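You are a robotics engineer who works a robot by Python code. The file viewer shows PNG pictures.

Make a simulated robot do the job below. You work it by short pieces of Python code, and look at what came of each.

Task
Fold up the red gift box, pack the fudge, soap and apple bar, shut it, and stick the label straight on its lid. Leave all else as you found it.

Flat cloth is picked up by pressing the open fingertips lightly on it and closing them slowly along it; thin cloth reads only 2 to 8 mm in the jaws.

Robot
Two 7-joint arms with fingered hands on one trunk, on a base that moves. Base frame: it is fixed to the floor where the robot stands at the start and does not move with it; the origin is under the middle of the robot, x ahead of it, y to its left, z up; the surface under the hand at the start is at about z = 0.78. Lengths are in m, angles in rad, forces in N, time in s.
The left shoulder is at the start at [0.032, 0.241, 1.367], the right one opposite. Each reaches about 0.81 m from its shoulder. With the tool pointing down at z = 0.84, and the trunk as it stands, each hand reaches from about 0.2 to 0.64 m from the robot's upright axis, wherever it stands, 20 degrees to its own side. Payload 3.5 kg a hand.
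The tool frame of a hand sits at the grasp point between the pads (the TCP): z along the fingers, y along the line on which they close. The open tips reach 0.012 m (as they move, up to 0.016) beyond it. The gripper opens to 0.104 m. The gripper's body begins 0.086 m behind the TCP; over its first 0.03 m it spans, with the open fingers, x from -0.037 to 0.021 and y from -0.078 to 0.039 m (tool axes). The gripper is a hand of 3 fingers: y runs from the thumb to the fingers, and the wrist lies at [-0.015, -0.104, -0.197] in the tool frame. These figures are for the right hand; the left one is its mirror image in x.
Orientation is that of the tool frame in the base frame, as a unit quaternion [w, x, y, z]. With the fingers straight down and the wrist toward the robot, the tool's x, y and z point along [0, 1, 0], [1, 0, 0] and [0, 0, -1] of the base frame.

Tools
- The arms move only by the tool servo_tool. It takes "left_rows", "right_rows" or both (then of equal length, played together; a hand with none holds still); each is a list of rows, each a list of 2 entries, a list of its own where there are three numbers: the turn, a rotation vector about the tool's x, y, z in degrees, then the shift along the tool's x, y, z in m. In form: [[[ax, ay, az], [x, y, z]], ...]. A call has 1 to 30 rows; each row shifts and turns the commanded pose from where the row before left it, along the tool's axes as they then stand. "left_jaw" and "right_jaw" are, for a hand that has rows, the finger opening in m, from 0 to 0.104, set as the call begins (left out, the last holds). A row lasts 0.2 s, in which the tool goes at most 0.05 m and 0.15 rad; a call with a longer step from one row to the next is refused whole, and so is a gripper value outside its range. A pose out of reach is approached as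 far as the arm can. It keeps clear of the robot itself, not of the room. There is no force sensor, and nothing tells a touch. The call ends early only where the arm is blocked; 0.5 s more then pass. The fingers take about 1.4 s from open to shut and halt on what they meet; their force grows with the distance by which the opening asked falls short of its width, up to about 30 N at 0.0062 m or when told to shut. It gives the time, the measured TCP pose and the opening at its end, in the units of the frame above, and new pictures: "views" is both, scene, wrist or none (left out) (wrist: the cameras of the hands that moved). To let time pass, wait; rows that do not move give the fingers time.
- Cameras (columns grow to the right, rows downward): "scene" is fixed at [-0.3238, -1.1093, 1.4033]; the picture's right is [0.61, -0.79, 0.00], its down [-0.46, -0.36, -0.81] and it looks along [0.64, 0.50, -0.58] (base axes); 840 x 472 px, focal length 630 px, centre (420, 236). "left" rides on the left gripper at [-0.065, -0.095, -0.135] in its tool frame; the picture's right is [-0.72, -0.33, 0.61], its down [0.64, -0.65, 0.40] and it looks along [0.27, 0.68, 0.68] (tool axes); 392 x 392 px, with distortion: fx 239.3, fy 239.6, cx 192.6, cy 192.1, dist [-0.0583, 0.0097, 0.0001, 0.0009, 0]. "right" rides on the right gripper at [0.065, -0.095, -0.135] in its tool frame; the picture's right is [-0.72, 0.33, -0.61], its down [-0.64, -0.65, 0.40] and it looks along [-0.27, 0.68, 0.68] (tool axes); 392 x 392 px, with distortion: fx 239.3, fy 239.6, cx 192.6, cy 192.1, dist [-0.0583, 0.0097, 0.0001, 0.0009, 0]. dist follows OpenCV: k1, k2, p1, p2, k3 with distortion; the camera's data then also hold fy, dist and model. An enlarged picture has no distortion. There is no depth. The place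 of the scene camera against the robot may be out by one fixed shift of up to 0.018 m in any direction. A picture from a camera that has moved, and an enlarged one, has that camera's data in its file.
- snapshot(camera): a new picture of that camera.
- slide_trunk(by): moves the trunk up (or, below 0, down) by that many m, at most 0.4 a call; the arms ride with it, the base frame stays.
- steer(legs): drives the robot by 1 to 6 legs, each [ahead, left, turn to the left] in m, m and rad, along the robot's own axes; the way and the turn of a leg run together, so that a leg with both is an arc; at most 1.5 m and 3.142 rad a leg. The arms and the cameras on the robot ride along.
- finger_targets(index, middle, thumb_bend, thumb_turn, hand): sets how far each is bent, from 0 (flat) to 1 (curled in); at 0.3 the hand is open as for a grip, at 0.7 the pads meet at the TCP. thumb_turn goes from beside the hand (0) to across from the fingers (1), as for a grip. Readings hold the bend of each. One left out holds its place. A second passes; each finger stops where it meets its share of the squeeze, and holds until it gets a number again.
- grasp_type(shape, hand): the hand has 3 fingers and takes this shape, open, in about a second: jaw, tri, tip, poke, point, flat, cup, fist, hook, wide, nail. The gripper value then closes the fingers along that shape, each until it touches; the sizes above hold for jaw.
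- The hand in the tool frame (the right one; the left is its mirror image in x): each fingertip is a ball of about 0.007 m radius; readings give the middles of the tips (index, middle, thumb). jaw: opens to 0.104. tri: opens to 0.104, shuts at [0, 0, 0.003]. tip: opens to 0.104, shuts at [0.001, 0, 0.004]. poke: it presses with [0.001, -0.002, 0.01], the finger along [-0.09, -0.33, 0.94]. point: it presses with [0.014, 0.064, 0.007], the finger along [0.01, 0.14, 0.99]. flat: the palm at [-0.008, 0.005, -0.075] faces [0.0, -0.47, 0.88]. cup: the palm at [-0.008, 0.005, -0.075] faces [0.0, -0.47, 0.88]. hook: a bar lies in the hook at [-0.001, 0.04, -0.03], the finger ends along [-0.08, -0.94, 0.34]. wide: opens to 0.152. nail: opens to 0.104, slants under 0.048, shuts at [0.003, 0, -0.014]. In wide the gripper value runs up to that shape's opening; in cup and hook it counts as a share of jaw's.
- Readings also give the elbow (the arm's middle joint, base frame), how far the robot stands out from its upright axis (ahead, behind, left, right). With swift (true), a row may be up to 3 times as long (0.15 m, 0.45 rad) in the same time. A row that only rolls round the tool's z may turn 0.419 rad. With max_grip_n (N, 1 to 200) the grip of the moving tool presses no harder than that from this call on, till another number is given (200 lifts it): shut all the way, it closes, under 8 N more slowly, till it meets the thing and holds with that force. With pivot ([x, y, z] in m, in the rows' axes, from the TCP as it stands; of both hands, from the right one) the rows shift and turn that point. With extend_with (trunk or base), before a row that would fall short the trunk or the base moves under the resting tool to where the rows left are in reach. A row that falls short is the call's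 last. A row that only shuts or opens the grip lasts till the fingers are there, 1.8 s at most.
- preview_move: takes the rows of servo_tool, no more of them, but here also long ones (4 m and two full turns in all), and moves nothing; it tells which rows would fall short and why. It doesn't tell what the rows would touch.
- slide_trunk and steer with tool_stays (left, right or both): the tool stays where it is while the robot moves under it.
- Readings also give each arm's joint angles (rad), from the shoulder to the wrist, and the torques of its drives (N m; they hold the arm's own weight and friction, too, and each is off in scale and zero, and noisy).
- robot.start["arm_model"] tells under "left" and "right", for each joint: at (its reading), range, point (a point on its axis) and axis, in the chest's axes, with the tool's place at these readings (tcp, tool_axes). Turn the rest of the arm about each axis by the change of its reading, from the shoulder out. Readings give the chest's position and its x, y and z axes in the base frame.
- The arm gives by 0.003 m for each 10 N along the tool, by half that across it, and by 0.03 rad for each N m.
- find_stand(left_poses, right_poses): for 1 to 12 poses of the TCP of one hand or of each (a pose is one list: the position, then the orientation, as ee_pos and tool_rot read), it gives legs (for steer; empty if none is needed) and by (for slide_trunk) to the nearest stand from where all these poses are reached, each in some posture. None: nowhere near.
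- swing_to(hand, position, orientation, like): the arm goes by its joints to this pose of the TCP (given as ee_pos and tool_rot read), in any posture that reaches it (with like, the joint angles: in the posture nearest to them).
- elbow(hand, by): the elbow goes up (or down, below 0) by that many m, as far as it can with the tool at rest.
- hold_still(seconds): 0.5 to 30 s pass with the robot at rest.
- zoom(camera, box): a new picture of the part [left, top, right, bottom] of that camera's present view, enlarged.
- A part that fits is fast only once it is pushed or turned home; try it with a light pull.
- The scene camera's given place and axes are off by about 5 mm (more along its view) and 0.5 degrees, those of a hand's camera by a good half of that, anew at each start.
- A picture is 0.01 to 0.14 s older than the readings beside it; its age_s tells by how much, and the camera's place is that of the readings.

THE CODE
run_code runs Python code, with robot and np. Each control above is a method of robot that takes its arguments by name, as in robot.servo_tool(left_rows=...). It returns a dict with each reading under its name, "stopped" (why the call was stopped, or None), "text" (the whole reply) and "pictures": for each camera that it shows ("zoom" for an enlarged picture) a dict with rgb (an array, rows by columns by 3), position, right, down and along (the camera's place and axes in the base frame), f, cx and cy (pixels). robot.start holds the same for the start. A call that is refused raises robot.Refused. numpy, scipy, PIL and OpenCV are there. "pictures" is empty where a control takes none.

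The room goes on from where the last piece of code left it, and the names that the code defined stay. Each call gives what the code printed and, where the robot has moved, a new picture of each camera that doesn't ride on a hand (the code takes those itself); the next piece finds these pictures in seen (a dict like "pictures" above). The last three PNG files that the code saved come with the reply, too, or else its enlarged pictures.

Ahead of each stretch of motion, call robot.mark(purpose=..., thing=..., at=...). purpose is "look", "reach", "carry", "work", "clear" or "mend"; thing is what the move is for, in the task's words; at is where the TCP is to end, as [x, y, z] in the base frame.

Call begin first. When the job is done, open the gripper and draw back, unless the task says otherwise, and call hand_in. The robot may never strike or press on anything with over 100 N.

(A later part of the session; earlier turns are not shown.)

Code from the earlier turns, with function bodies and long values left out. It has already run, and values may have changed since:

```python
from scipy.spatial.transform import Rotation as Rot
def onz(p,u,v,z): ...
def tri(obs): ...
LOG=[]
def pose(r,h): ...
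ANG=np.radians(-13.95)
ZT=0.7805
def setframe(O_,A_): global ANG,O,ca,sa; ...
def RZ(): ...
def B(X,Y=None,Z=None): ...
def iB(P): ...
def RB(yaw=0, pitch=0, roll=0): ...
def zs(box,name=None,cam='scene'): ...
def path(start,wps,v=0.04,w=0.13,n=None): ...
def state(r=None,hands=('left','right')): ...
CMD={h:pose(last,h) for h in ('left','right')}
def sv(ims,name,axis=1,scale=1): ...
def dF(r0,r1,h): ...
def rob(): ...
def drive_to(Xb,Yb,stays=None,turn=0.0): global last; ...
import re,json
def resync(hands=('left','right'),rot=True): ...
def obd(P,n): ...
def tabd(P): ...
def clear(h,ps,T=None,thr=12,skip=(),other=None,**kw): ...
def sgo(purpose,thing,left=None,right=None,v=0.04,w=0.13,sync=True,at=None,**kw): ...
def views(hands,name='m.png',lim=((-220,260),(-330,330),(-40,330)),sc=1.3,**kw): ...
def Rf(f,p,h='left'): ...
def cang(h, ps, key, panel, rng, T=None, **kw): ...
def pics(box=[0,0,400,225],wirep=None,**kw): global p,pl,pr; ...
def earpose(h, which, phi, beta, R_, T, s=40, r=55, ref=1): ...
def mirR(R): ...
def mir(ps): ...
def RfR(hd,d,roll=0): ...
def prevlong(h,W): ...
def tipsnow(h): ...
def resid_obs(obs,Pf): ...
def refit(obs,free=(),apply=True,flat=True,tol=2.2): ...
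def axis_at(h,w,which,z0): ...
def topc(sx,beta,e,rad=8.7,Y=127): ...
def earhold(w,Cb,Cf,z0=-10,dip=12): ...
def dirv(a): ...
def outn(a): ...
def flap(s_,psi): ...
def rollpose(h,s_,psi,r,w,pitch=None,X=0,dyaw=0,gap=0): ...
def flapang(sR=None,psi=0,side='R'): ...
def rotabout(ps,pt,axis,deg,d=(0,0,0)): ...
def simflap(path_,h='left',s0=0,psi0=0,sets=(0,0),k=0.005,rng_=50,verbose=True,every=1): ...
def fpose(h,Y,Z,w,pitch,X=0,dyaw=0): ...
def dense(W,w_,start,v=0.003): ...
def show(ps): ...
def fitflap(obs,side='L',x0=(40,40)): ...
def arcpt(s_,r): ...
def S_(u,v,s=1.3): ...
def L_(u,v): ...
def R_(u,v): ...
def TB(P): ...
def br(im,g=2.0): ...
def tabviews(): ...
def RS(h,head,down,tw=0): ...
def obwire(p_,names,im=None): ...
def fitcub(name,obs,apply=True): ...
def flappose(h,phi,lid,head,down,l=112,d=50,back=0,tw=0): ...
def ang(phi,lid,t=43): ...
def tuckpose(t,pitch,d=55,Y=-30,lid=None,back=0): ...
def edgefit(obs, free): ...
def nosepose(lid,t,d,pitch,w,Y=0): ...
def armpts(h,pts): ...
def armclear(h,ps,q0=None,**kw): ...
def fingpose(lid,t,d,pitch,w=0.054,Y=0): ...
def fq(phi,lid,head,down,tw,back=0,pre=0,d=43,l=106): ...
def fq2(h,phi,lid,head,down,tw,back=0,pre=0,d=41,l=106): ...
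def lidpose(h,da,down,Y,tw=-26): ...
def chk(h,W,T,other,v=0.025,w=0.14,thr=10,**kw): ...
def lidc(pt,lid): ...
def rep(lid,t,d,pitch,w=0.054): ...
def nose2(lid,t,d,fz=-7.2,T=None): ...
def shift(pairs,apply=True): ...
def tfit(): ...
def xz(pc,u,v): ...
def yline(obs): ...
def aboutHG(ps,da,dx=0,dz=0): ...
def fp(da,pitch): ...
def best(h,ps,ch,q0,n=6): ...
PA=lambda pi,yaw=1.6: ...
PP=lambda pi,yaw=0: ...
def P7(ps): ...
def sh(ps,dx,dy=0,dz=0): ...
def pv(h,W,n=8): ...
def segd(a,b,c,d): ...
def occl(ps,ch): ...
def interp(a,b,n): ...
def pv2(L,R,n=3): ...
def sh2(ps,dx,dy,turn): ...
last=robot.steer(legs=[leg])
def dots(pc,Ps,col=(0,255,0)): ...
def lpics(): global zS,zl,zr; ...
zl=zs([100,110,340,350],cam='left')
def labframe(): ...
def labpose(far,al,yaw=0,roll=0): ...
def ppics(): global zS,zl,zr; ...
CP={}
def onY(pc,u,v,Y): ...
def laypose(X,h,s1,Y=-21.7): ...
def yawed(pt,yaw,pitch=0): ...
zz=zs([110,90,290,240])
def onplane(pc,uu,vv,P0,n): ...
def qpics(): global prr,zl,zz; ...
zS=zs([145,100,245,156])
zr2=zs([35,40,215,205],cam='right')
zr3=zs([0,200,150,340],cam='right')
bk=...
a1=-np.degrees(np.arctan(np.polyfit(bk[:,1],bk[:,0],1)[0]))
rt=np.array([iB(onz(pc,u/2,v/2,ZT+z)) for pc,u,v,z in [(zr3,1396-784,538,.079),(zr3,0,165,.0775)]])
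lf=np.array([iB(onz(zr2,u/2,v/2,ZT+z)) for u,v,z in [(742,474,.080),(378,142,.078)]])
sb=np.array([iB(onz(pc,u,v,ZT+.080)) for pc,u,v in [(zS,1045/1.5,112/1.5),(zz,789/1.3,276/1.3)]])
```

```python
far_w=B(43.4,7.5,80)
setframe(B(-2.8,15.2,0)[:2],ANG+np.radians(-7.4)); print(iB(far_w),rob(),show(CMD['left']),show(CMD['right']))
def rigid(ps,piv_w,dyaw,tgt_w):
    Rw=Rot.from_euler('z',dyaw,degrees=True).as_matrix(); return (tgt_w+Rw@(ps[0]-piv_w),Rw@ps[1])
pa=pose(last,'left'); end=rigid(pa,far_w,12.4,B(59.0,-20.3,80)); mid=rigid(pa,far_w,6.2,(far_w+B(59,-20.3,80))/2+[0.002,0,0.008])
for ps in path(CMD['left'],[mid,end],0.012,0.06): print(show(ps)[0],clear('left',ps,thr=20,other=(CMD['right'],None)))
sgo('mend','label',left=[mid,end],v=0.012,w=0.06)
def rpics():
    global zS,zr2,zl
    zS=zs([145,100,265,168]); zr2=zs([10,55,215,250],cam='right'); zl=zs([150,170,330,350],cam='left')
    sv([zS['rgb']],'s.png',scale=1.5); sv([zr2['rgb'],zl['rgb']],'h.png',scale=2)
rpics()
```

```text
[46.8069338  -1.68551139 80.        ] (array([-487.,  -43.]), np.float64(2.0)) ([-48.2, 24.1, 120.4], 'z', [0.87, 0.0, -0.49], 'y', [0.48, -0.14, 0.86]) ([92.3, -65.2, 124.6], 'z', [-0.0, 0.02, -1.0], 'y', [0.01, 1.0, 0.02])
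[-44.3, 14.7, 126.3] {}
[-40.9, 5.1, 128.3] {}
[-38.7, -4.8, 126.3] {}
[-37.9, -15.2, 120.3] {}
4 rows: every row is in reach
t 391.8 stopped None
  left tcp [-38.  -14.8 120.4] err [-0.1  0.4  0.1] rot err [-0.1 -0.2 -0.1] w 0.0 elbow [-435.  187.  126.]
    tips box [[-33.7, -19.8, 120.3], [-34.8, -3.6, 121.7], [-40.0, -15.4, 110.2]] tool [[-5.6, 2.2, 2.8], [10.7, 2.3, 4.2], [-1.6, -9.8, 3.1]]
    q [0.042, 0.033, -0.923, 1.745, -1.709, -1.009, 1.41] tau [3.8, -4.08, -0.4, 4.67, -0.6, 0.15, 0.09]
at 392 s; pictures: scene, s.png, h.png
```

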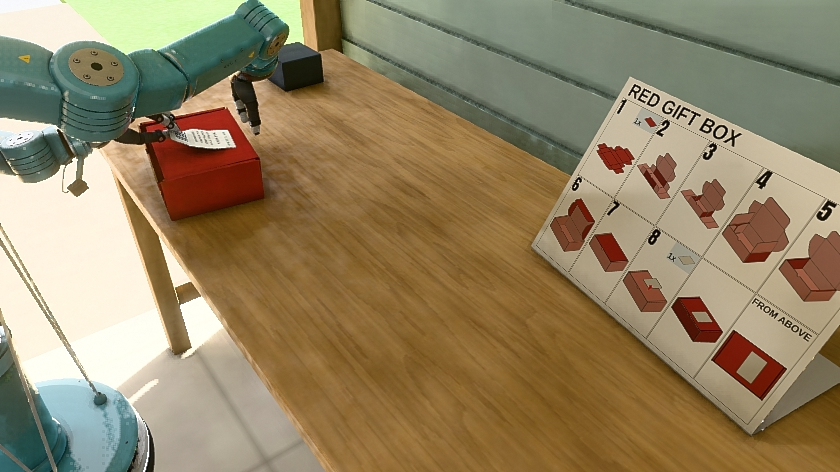

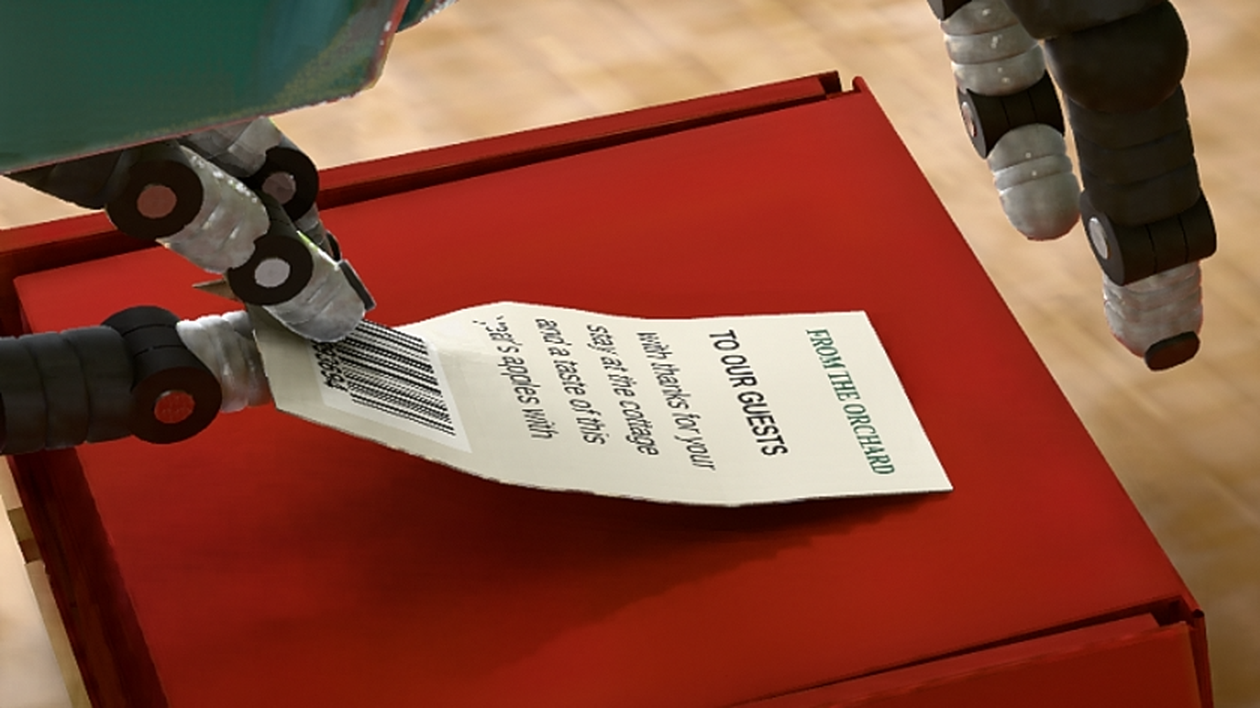

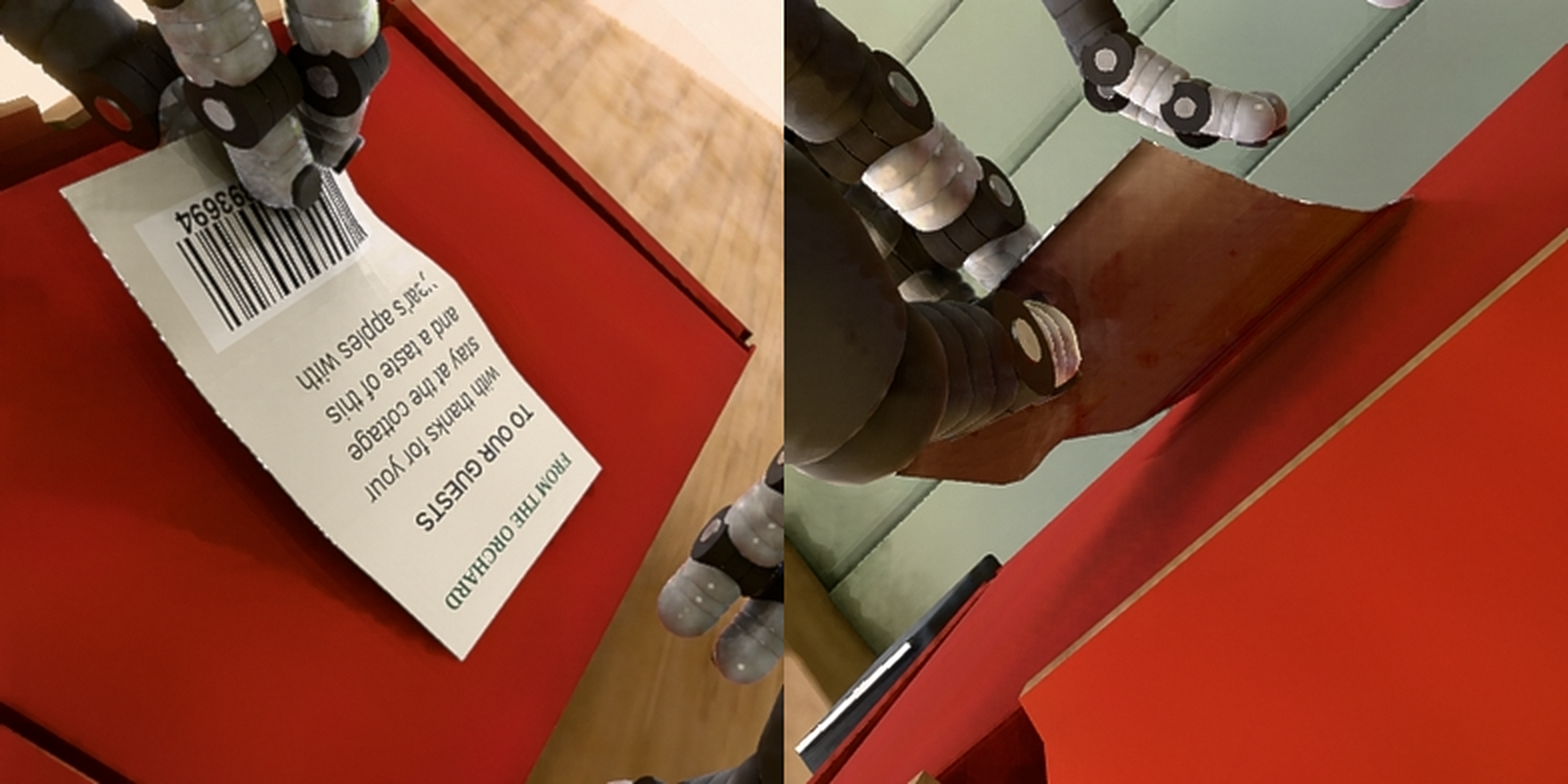

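```python
for nm,s_,r_ in (('NR',(276,408),(60,190)),('FR',(953,490),(461,660)),('FL',(864,311),(602,468))):
    X,e=tri([(zS,s_[0]/1.5,s_[1]/1.5),(zr2,r_[0]/2,r_[1]/2)]); CP[nm]=iB(X); print(nm,iB(X).round(1),round(e[0]*1000,1))
for pc,a,b,s in ((zr2,(461,660),(602,468),2),(zS,(953,490),(864,311),1.5)):
    A_=iB(onz(pc,a[0]/s,a[1]/s,ZT+.080)); B_=iB(onz(pc,b[0]/s,b[1]/s,ZT+.080)); print(A_.round(1),B_.round(1),'yaw',-np.degrees(np.arctan2(B_[0]-A_[0],B_[1]-A_[1])).round(2))
print('right edge yaw',np.degrees(np.arctan2(*(CP['FR']-CP['NR'])[[1,0]])))
for pc,a,b,s in ((zr2,(752,352),(528,783),2),(zS,(868,92),(1186,590),1.5)):
    A_=iB(onz(pc,a[0]/s,a[1]/s,ZT+.080)); B_=iB(onz(pc,b[0]/s,b[1]/s,ZT+.080)); print('lid back',A_.round(1),B_.round(1),'yaw',-np.degrees(np.arctan2(A_[0]-B_[0],A_[1]-B_[1])).round(2))
```

```text
NR [-46.1 -58.6 120.9] 0.4
FR [ 58.8 -60.6  80.6] 0.3
FL [61.7 15.5 81.3] 0.3
[ 58.6 -60.2  80. ] [61.7 16.8 80. ] yaw -2.34
[ 59.3 -59.3  80. ] [62.4 18.2 80. ] yaw -2.33
right edge yaw -1.1246175055747805
lid back [ 85.4 116.5  80. ] [ 86.4 -75.1  80. ] yaw 0.28
lid back [ 86.3 113.9  80. ] [  85.3 -114.1   80. ] yaw -0.25
at 392 s; pictures: none, as the robot has not moved
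```

```python
pa=pose(last,'left'); piv=B(-37,-15,115)
Lc=rigid(CMD['left'],piv,1.7,piv+RZ()@[0,-0.0005,-0.005])
Rp_=RB(90,1.0,0)
WR=[(B(62,-40,116),RB(90,1,0)),(B(42,-20,102),Rp_)]
sgo('mend','label',left=[Lc],right=WR,v=0.022,at=(B(42,-20,92),None))
rhov=last
rpics()
```

```text
4 rows: every row is in reach
t 393.0 stopped None
  left tcp [-37.9 -16.7 116. ] err [-0.  -1.   0.7] rot err [-0.1 -0.3 -0.1] w 0.0 elbow [-436.  179.  129.]
    tips box [[-33.4, -21.6, 115.9], [-35.0, -5.4, 117.3], [-39.9, -17.4, 105.8]] tool [[-5.6, 2.2, 2.8], [10.7, 2.3, 4.2], [-1.6, -9.8, 3.1]]
    q [0.045, 0.01, -0.927, 1.705, -1.733, -1.042, 1.429] tau [3.35, -4.28, -0.36, 5.03, -0.7, 0.08, 0.11]
  right tcp [ 42.7 -20.3 103.1] err [ 0.7 -0.3  1.1] rot err [ 0.  -0.2 -0.3] w 0.0361 elbow [-148. -318.  292.]
    tips box [[37.0, 4.9, 99.6], [53.6, 4.7, 100.0], [43.4, -46.1, 99.4]] tool [[5.7, 25.1, 3.9], [-10.9, 24.9, 3.6], [-0.5, -25.9, 3.3]]
    q [1.166, 0.23, -1.103, 1.18, 1.438, -1.166, -0.82] tau [13.14, -1.63, 4.31, 3.62, 0.55, 0.36, 0.12]
at 393 s; pictures: scene, s.png, h.png
```

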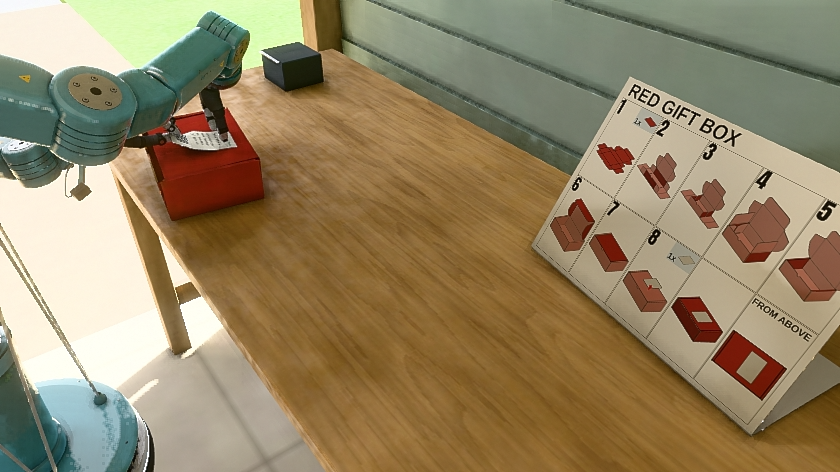

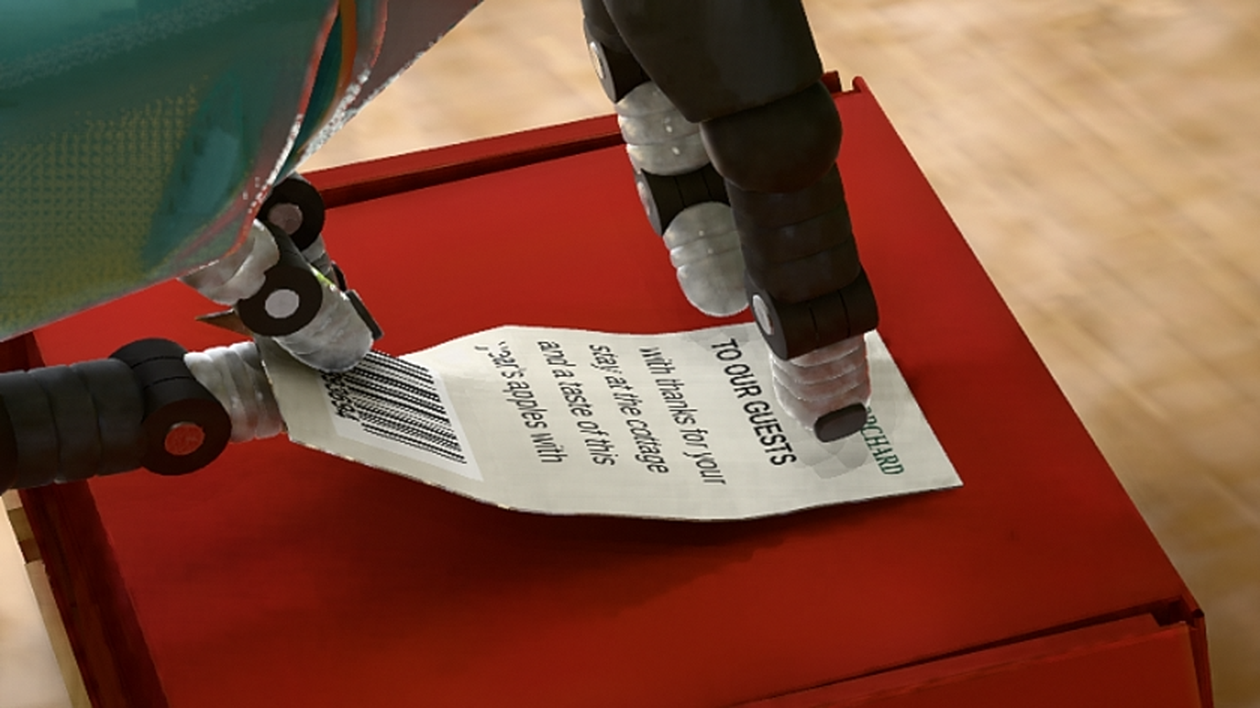

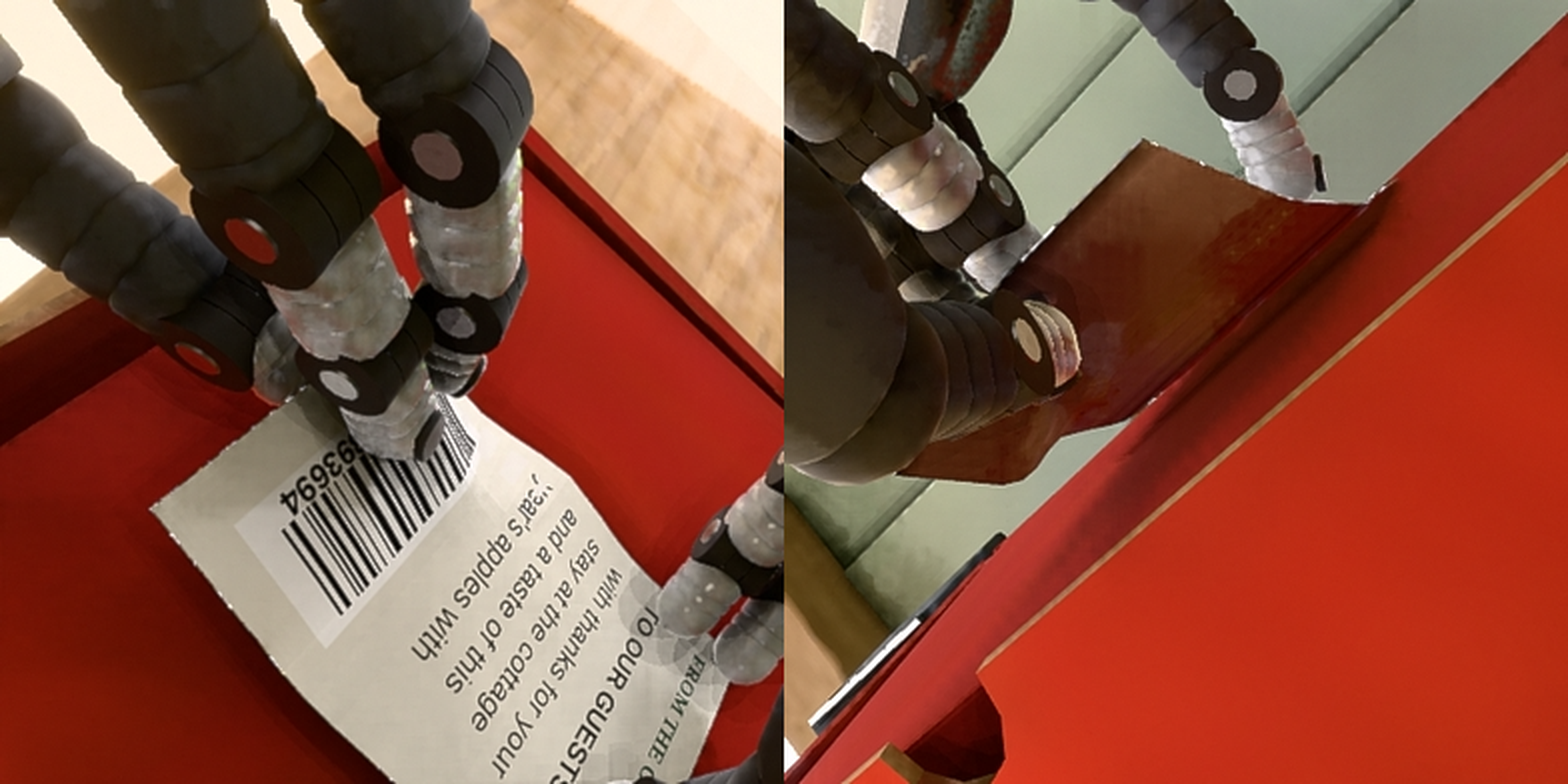

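```python
A_=iB(onz(zS,963/1.5,486/1.5,ZT+.080)); B_=iB(onz(zS,878/1.5,332/1.5,ZT+.080)); yw=-np.degrees(np.arctan2(B_[0]-A_[0],B_[1]-A_[1])); print(A_.round(1),B_.round(1),'yaw',yw.round(2))
X,e=tri([(zS,288/1.5,440/1.5),(zr2,150/2,510/2),(zl,*R_(1143,139))]); print('NR',iB(X).round(1),np.degrees(np.arctan2(A_[1]-1-iB(X)[1],A_[0]-iB(X)[0])))
if abs(yw)<1.5:
    sgo('work','label',right=[(B(42,-20,83),Rp_)],v=0.005)
    print('force',dF(rhov,last,'right'),dF(rhov,last,'left')); rpics()
```

```text
[ 61.2 -58.6  80. ] [62.6  8.4 80. ] yaw -1.21
NR [-45.1 -58.5 113.1] -0.6424478383493523
4 rows: every row is in reach
t 394.3 stopped None
  right tcp [ 41.9 -18.8  91.9] err [-0.1  1.2  8.9] rot err [ 0.3 -0.2 -0. ] w 0.0374 elbow [-150. -315.  287.]
    tips box [[36.2, 6.4, 88.3], [52.8, 6.2, 88.7], [40.6, -46.8, 88.8]] tool [[5.7, 25.1, 3.9], [-10.9, 24.9, 3.6], [1.3, -28.0, 2.7]]
    q [1.154, 0.216, -1.107, 1.15, 1.429, -1.154, -0.841] tau [6.89, -1.04, -0.05, 0.82, -0.6, -0.08, -0.01]
force [-1.3 -2.3 15. ] [ 1.4 -0.5 -0.6]
at 394 s; pictures: scene, s.png, h.png
```

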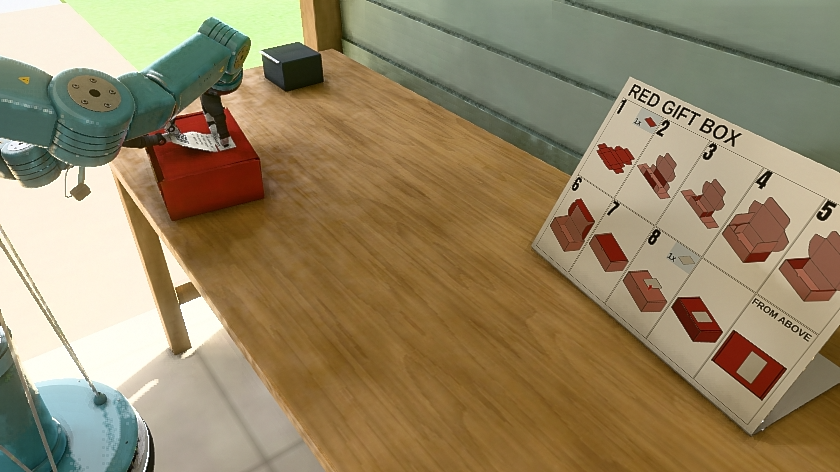

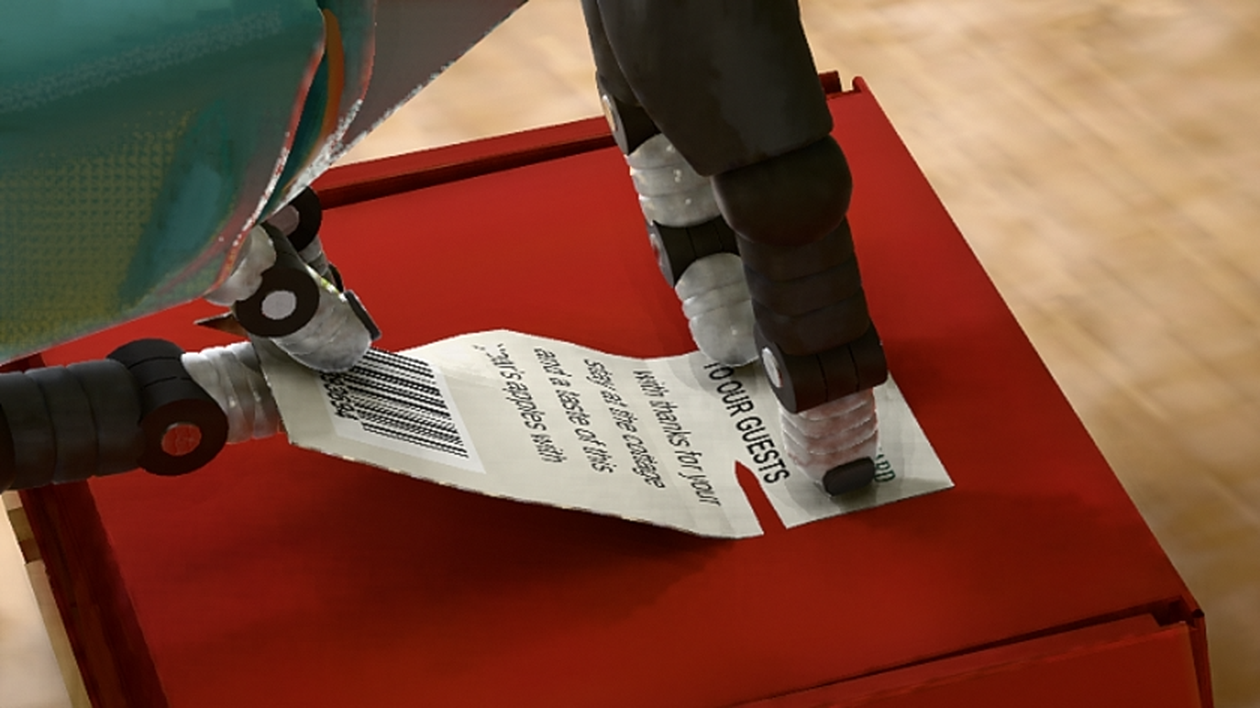

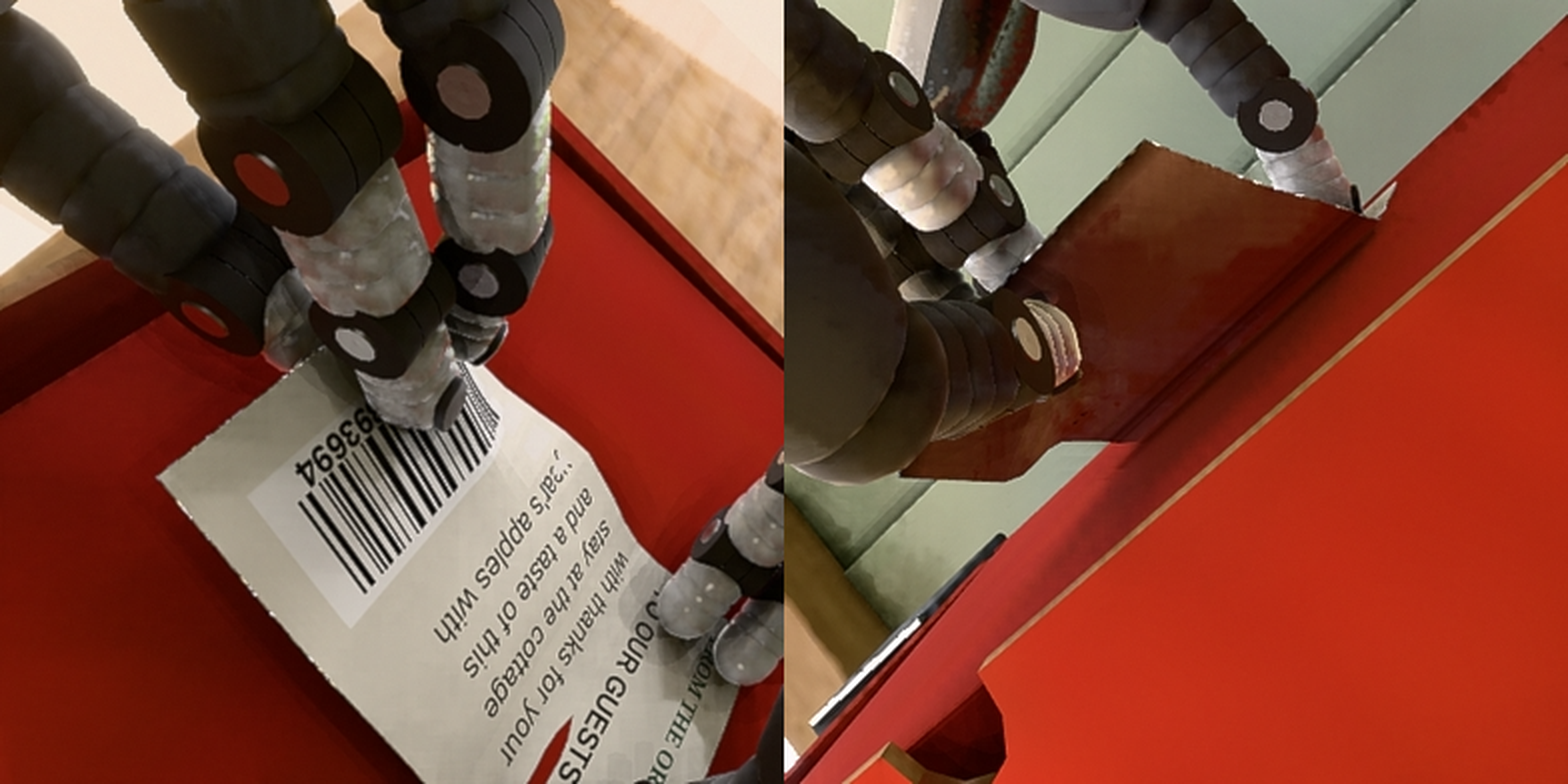

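```python
rpress=last
W=[(CMD['left'][0]+CMD['left'][1]@[0,0.009,0],CMD['left'][1])]
sgo('clear','label',left=W,v=0.005,lj=0.034,at=(B(-90,-20,130),None))
rpics(); zr3=zs([60,110,170,200],cam='right'); sv([zr3['rgb']],'c.png',scale=2.3)
```

```text
2 rows: every row is in reach
t 395.2 stopped None
  left tcp [-33.5 -17.2 124.6] err [-0.2 -1.3  1.5] rot err [-0.2 -0.4 -0. ] w 0.0084 elbow [-432.  177.  129.]
    tips box [[-25.8, -23.5, 129.5], [-28.2, -5.4, 130.9], [-38.6, -17.3, 109.4]] tool [[-6.8, 8.2, 2.9], [11.4, 7.9, 3.9], [-1.1, -15.7, 3.1]]
    q [0.052, 0.002, -0.916, 1.724, -1.712, -1.026, 1.398] tau [3.32, -3.48, -0.48, 5.24, -0.8, 0.02, 0.1]
at 397 s; pictures: scene, s.png, h.png, c.png
```

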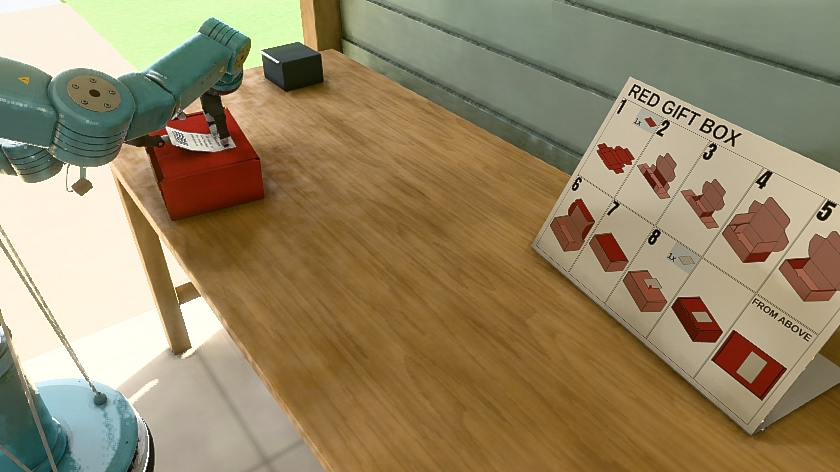

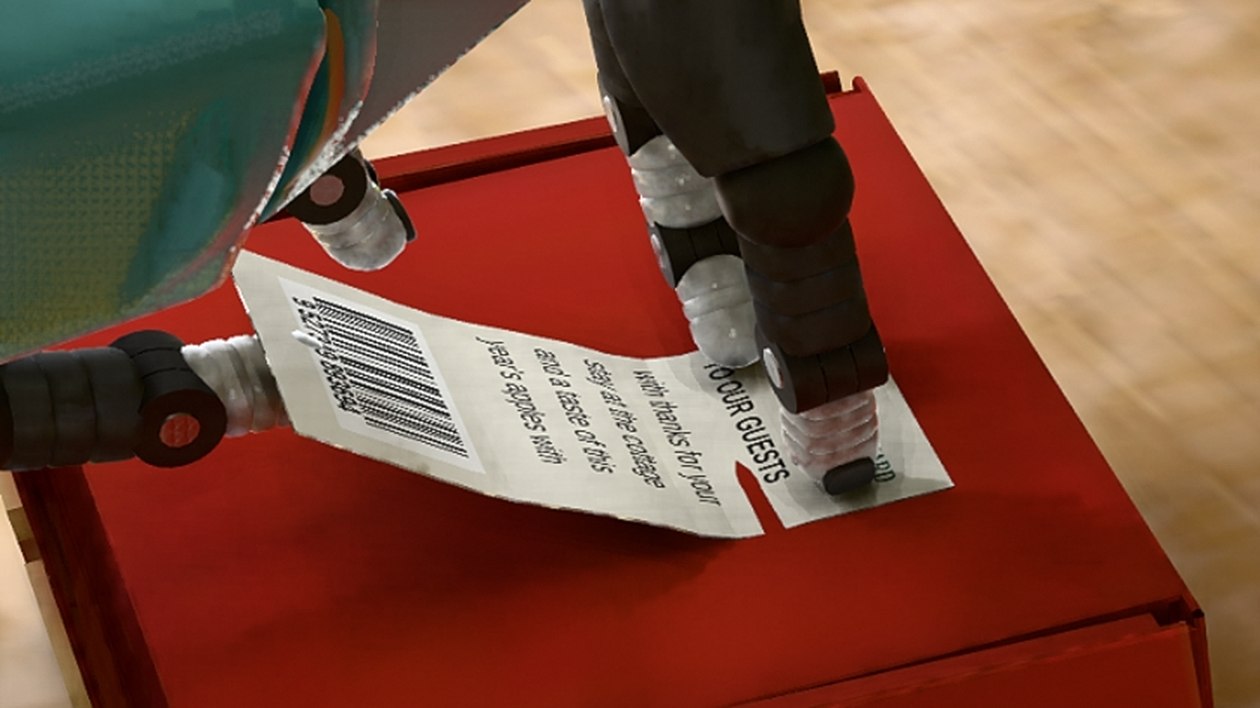

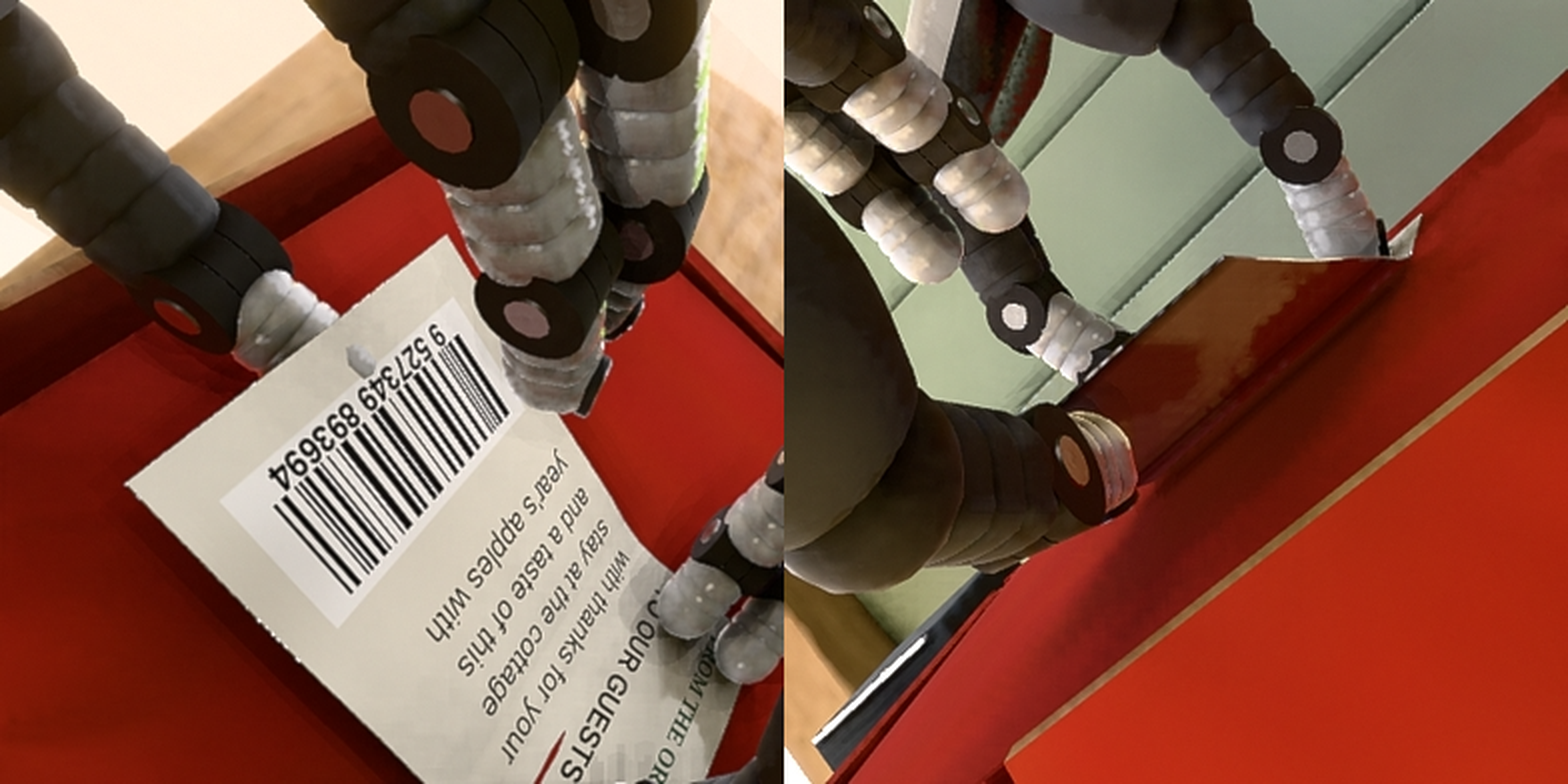

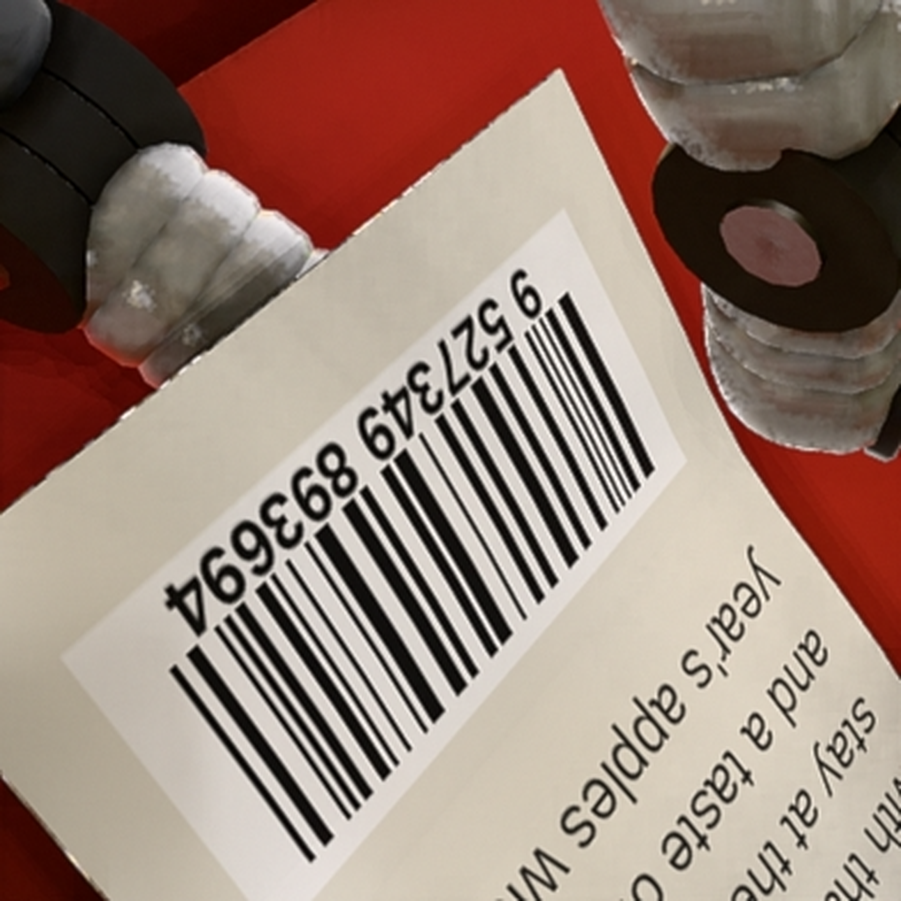

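```python
r=robot.preview_move(left_rows=[[[0,0,0],[0,0,0]]]); print(r['text'])
m=re.search(r'left fingertips at the last pose[^:]*: (\[\[.*\]\])',r['text']); print(iB(np.array(json.loads(m.group(1)))).round(1))
rpics(); zr3=zs([60,110,170,200],cam='right'); sv([zr3['rgb']],'c.png',scale=2.3)
```

```text
every row is in reach
left fingertips at the last pose, as now bent (base frame): [[0.236, -0.15, 0.921], [0.24, -0.133, 0.923], [0.215, -0.132, 0.88]]
[[-16.4 -21.7 140.5]
 [-20.   -4.6 142.5]
 [-43.1 -14.3  99.5]]
at 397 s; pictures: scene, s.png, h.png, c.png
```

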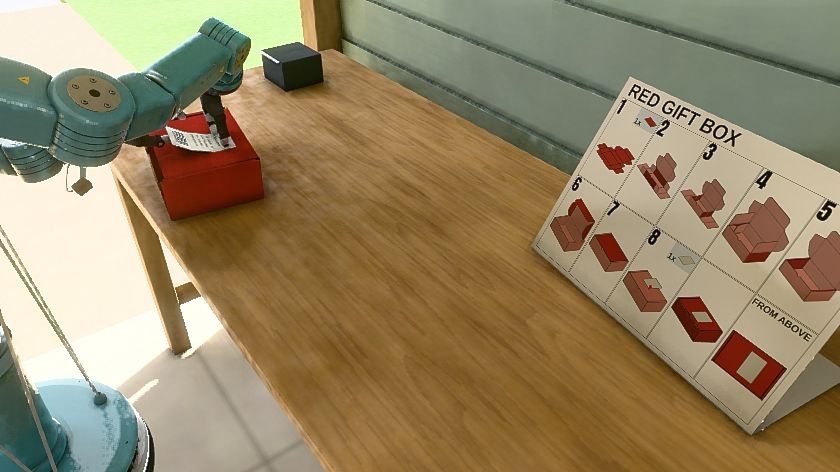

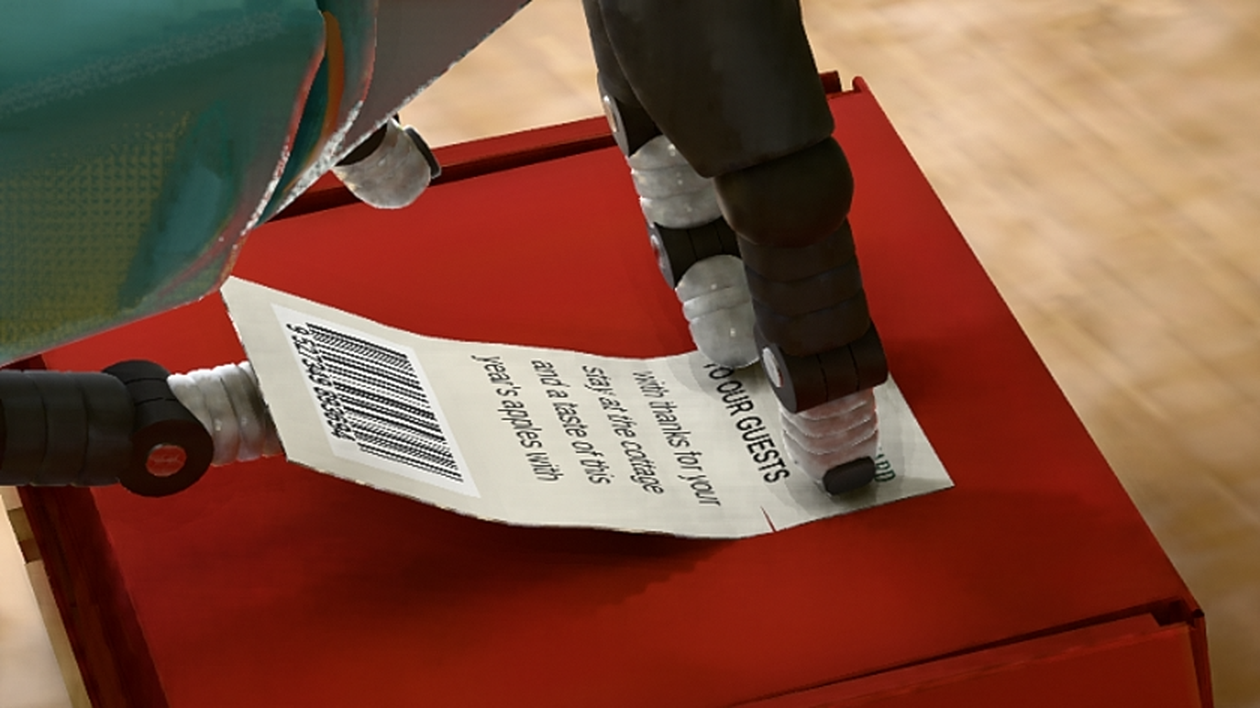

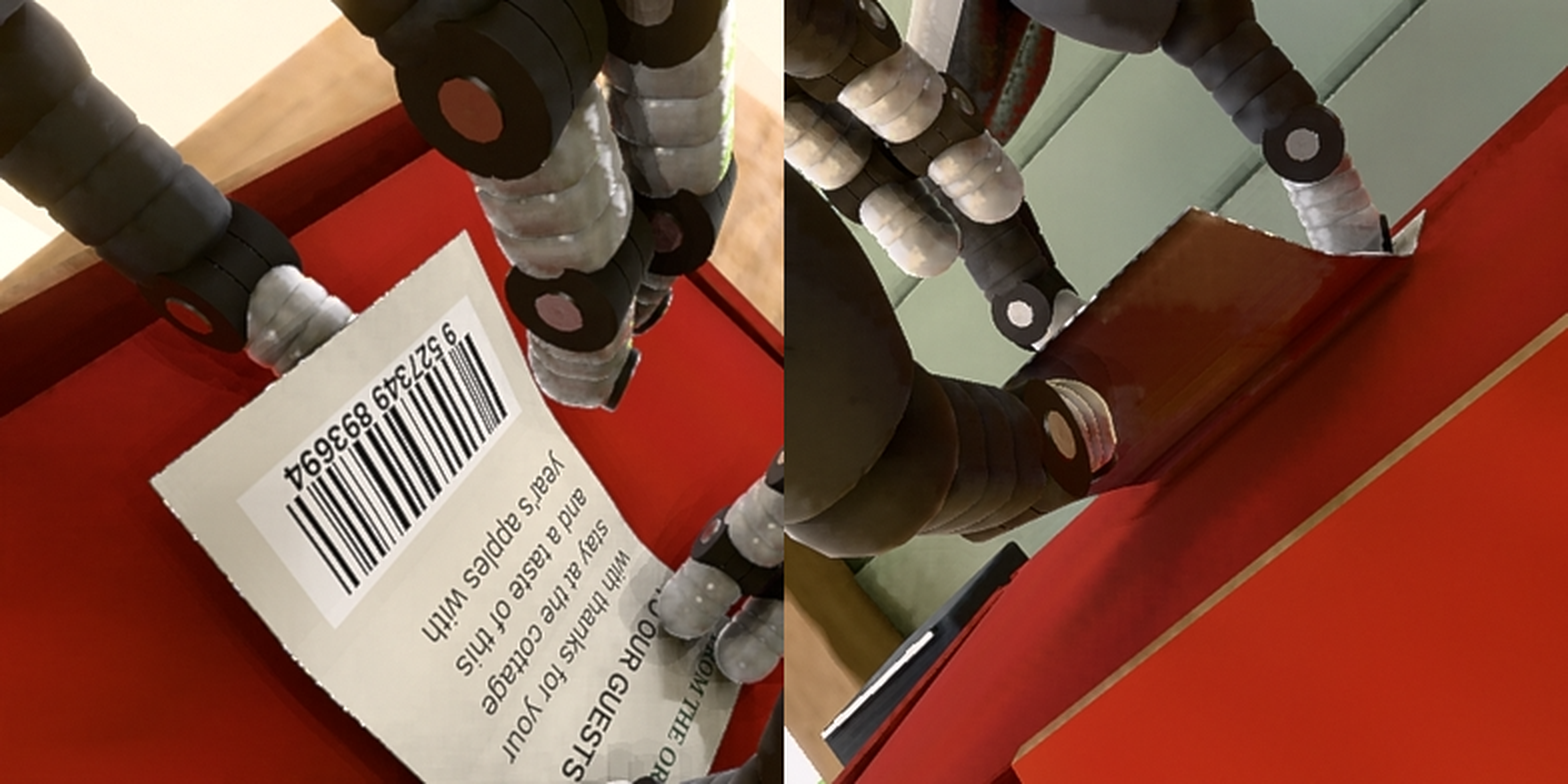

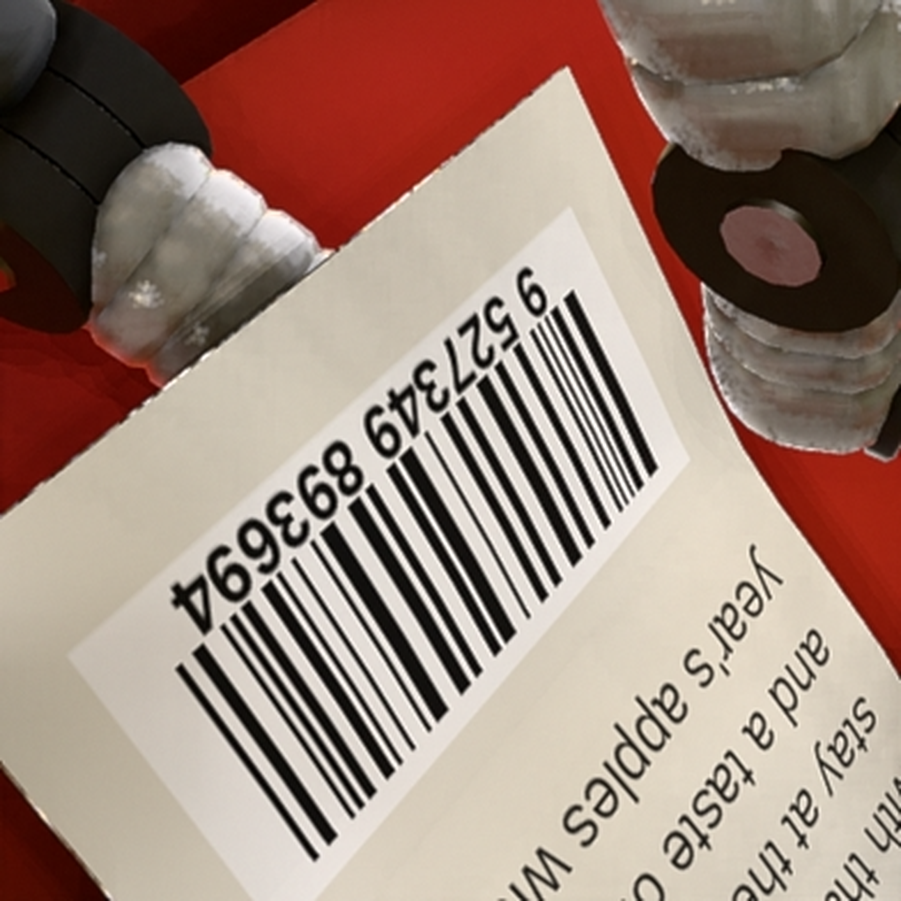

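```python
rb=last
W=[(CMD['left'][0]+RZ()@[-0.007,0,0.001],CMD['left'][1])]
sgo('clear','label',left=W,v=0.004,at=(B(-90,-20,130),None))
print('force',dF(rb,last,'left'),dF(rpress,last,'right')); rpics()
```

```text
2 rows: every row is in reach
t 398.3 stopped None
  left tcp [-39.  -15.9 123.7] err [ 1.3 -0.  -0.4] rot err [ 0.   0.2 -0.1] w 0.0345 elbow [-438.  176.  130.]
    tips box [[-22.8, -20.7, 141.4], [-25.6, -4.9, 143.6], [-49.1, -15.0, 101.1]] tool [[-5.3, 23.5, 4.0], [10.9, 23.7, 4.0], [-0.1, -24.6, 2.7]]
    q [0.038, 0.0, -0.922, 1.737, -1.721, -1.038, 1.384] tau [3.48, -3.46, -0.53, 4.68, -0.74, 0.05, 0.17]
force [-0.6  0.3  0.5] [-0.6 -0.7  0.1]
at 398 s; pictures: scene, s.png, h.png
```

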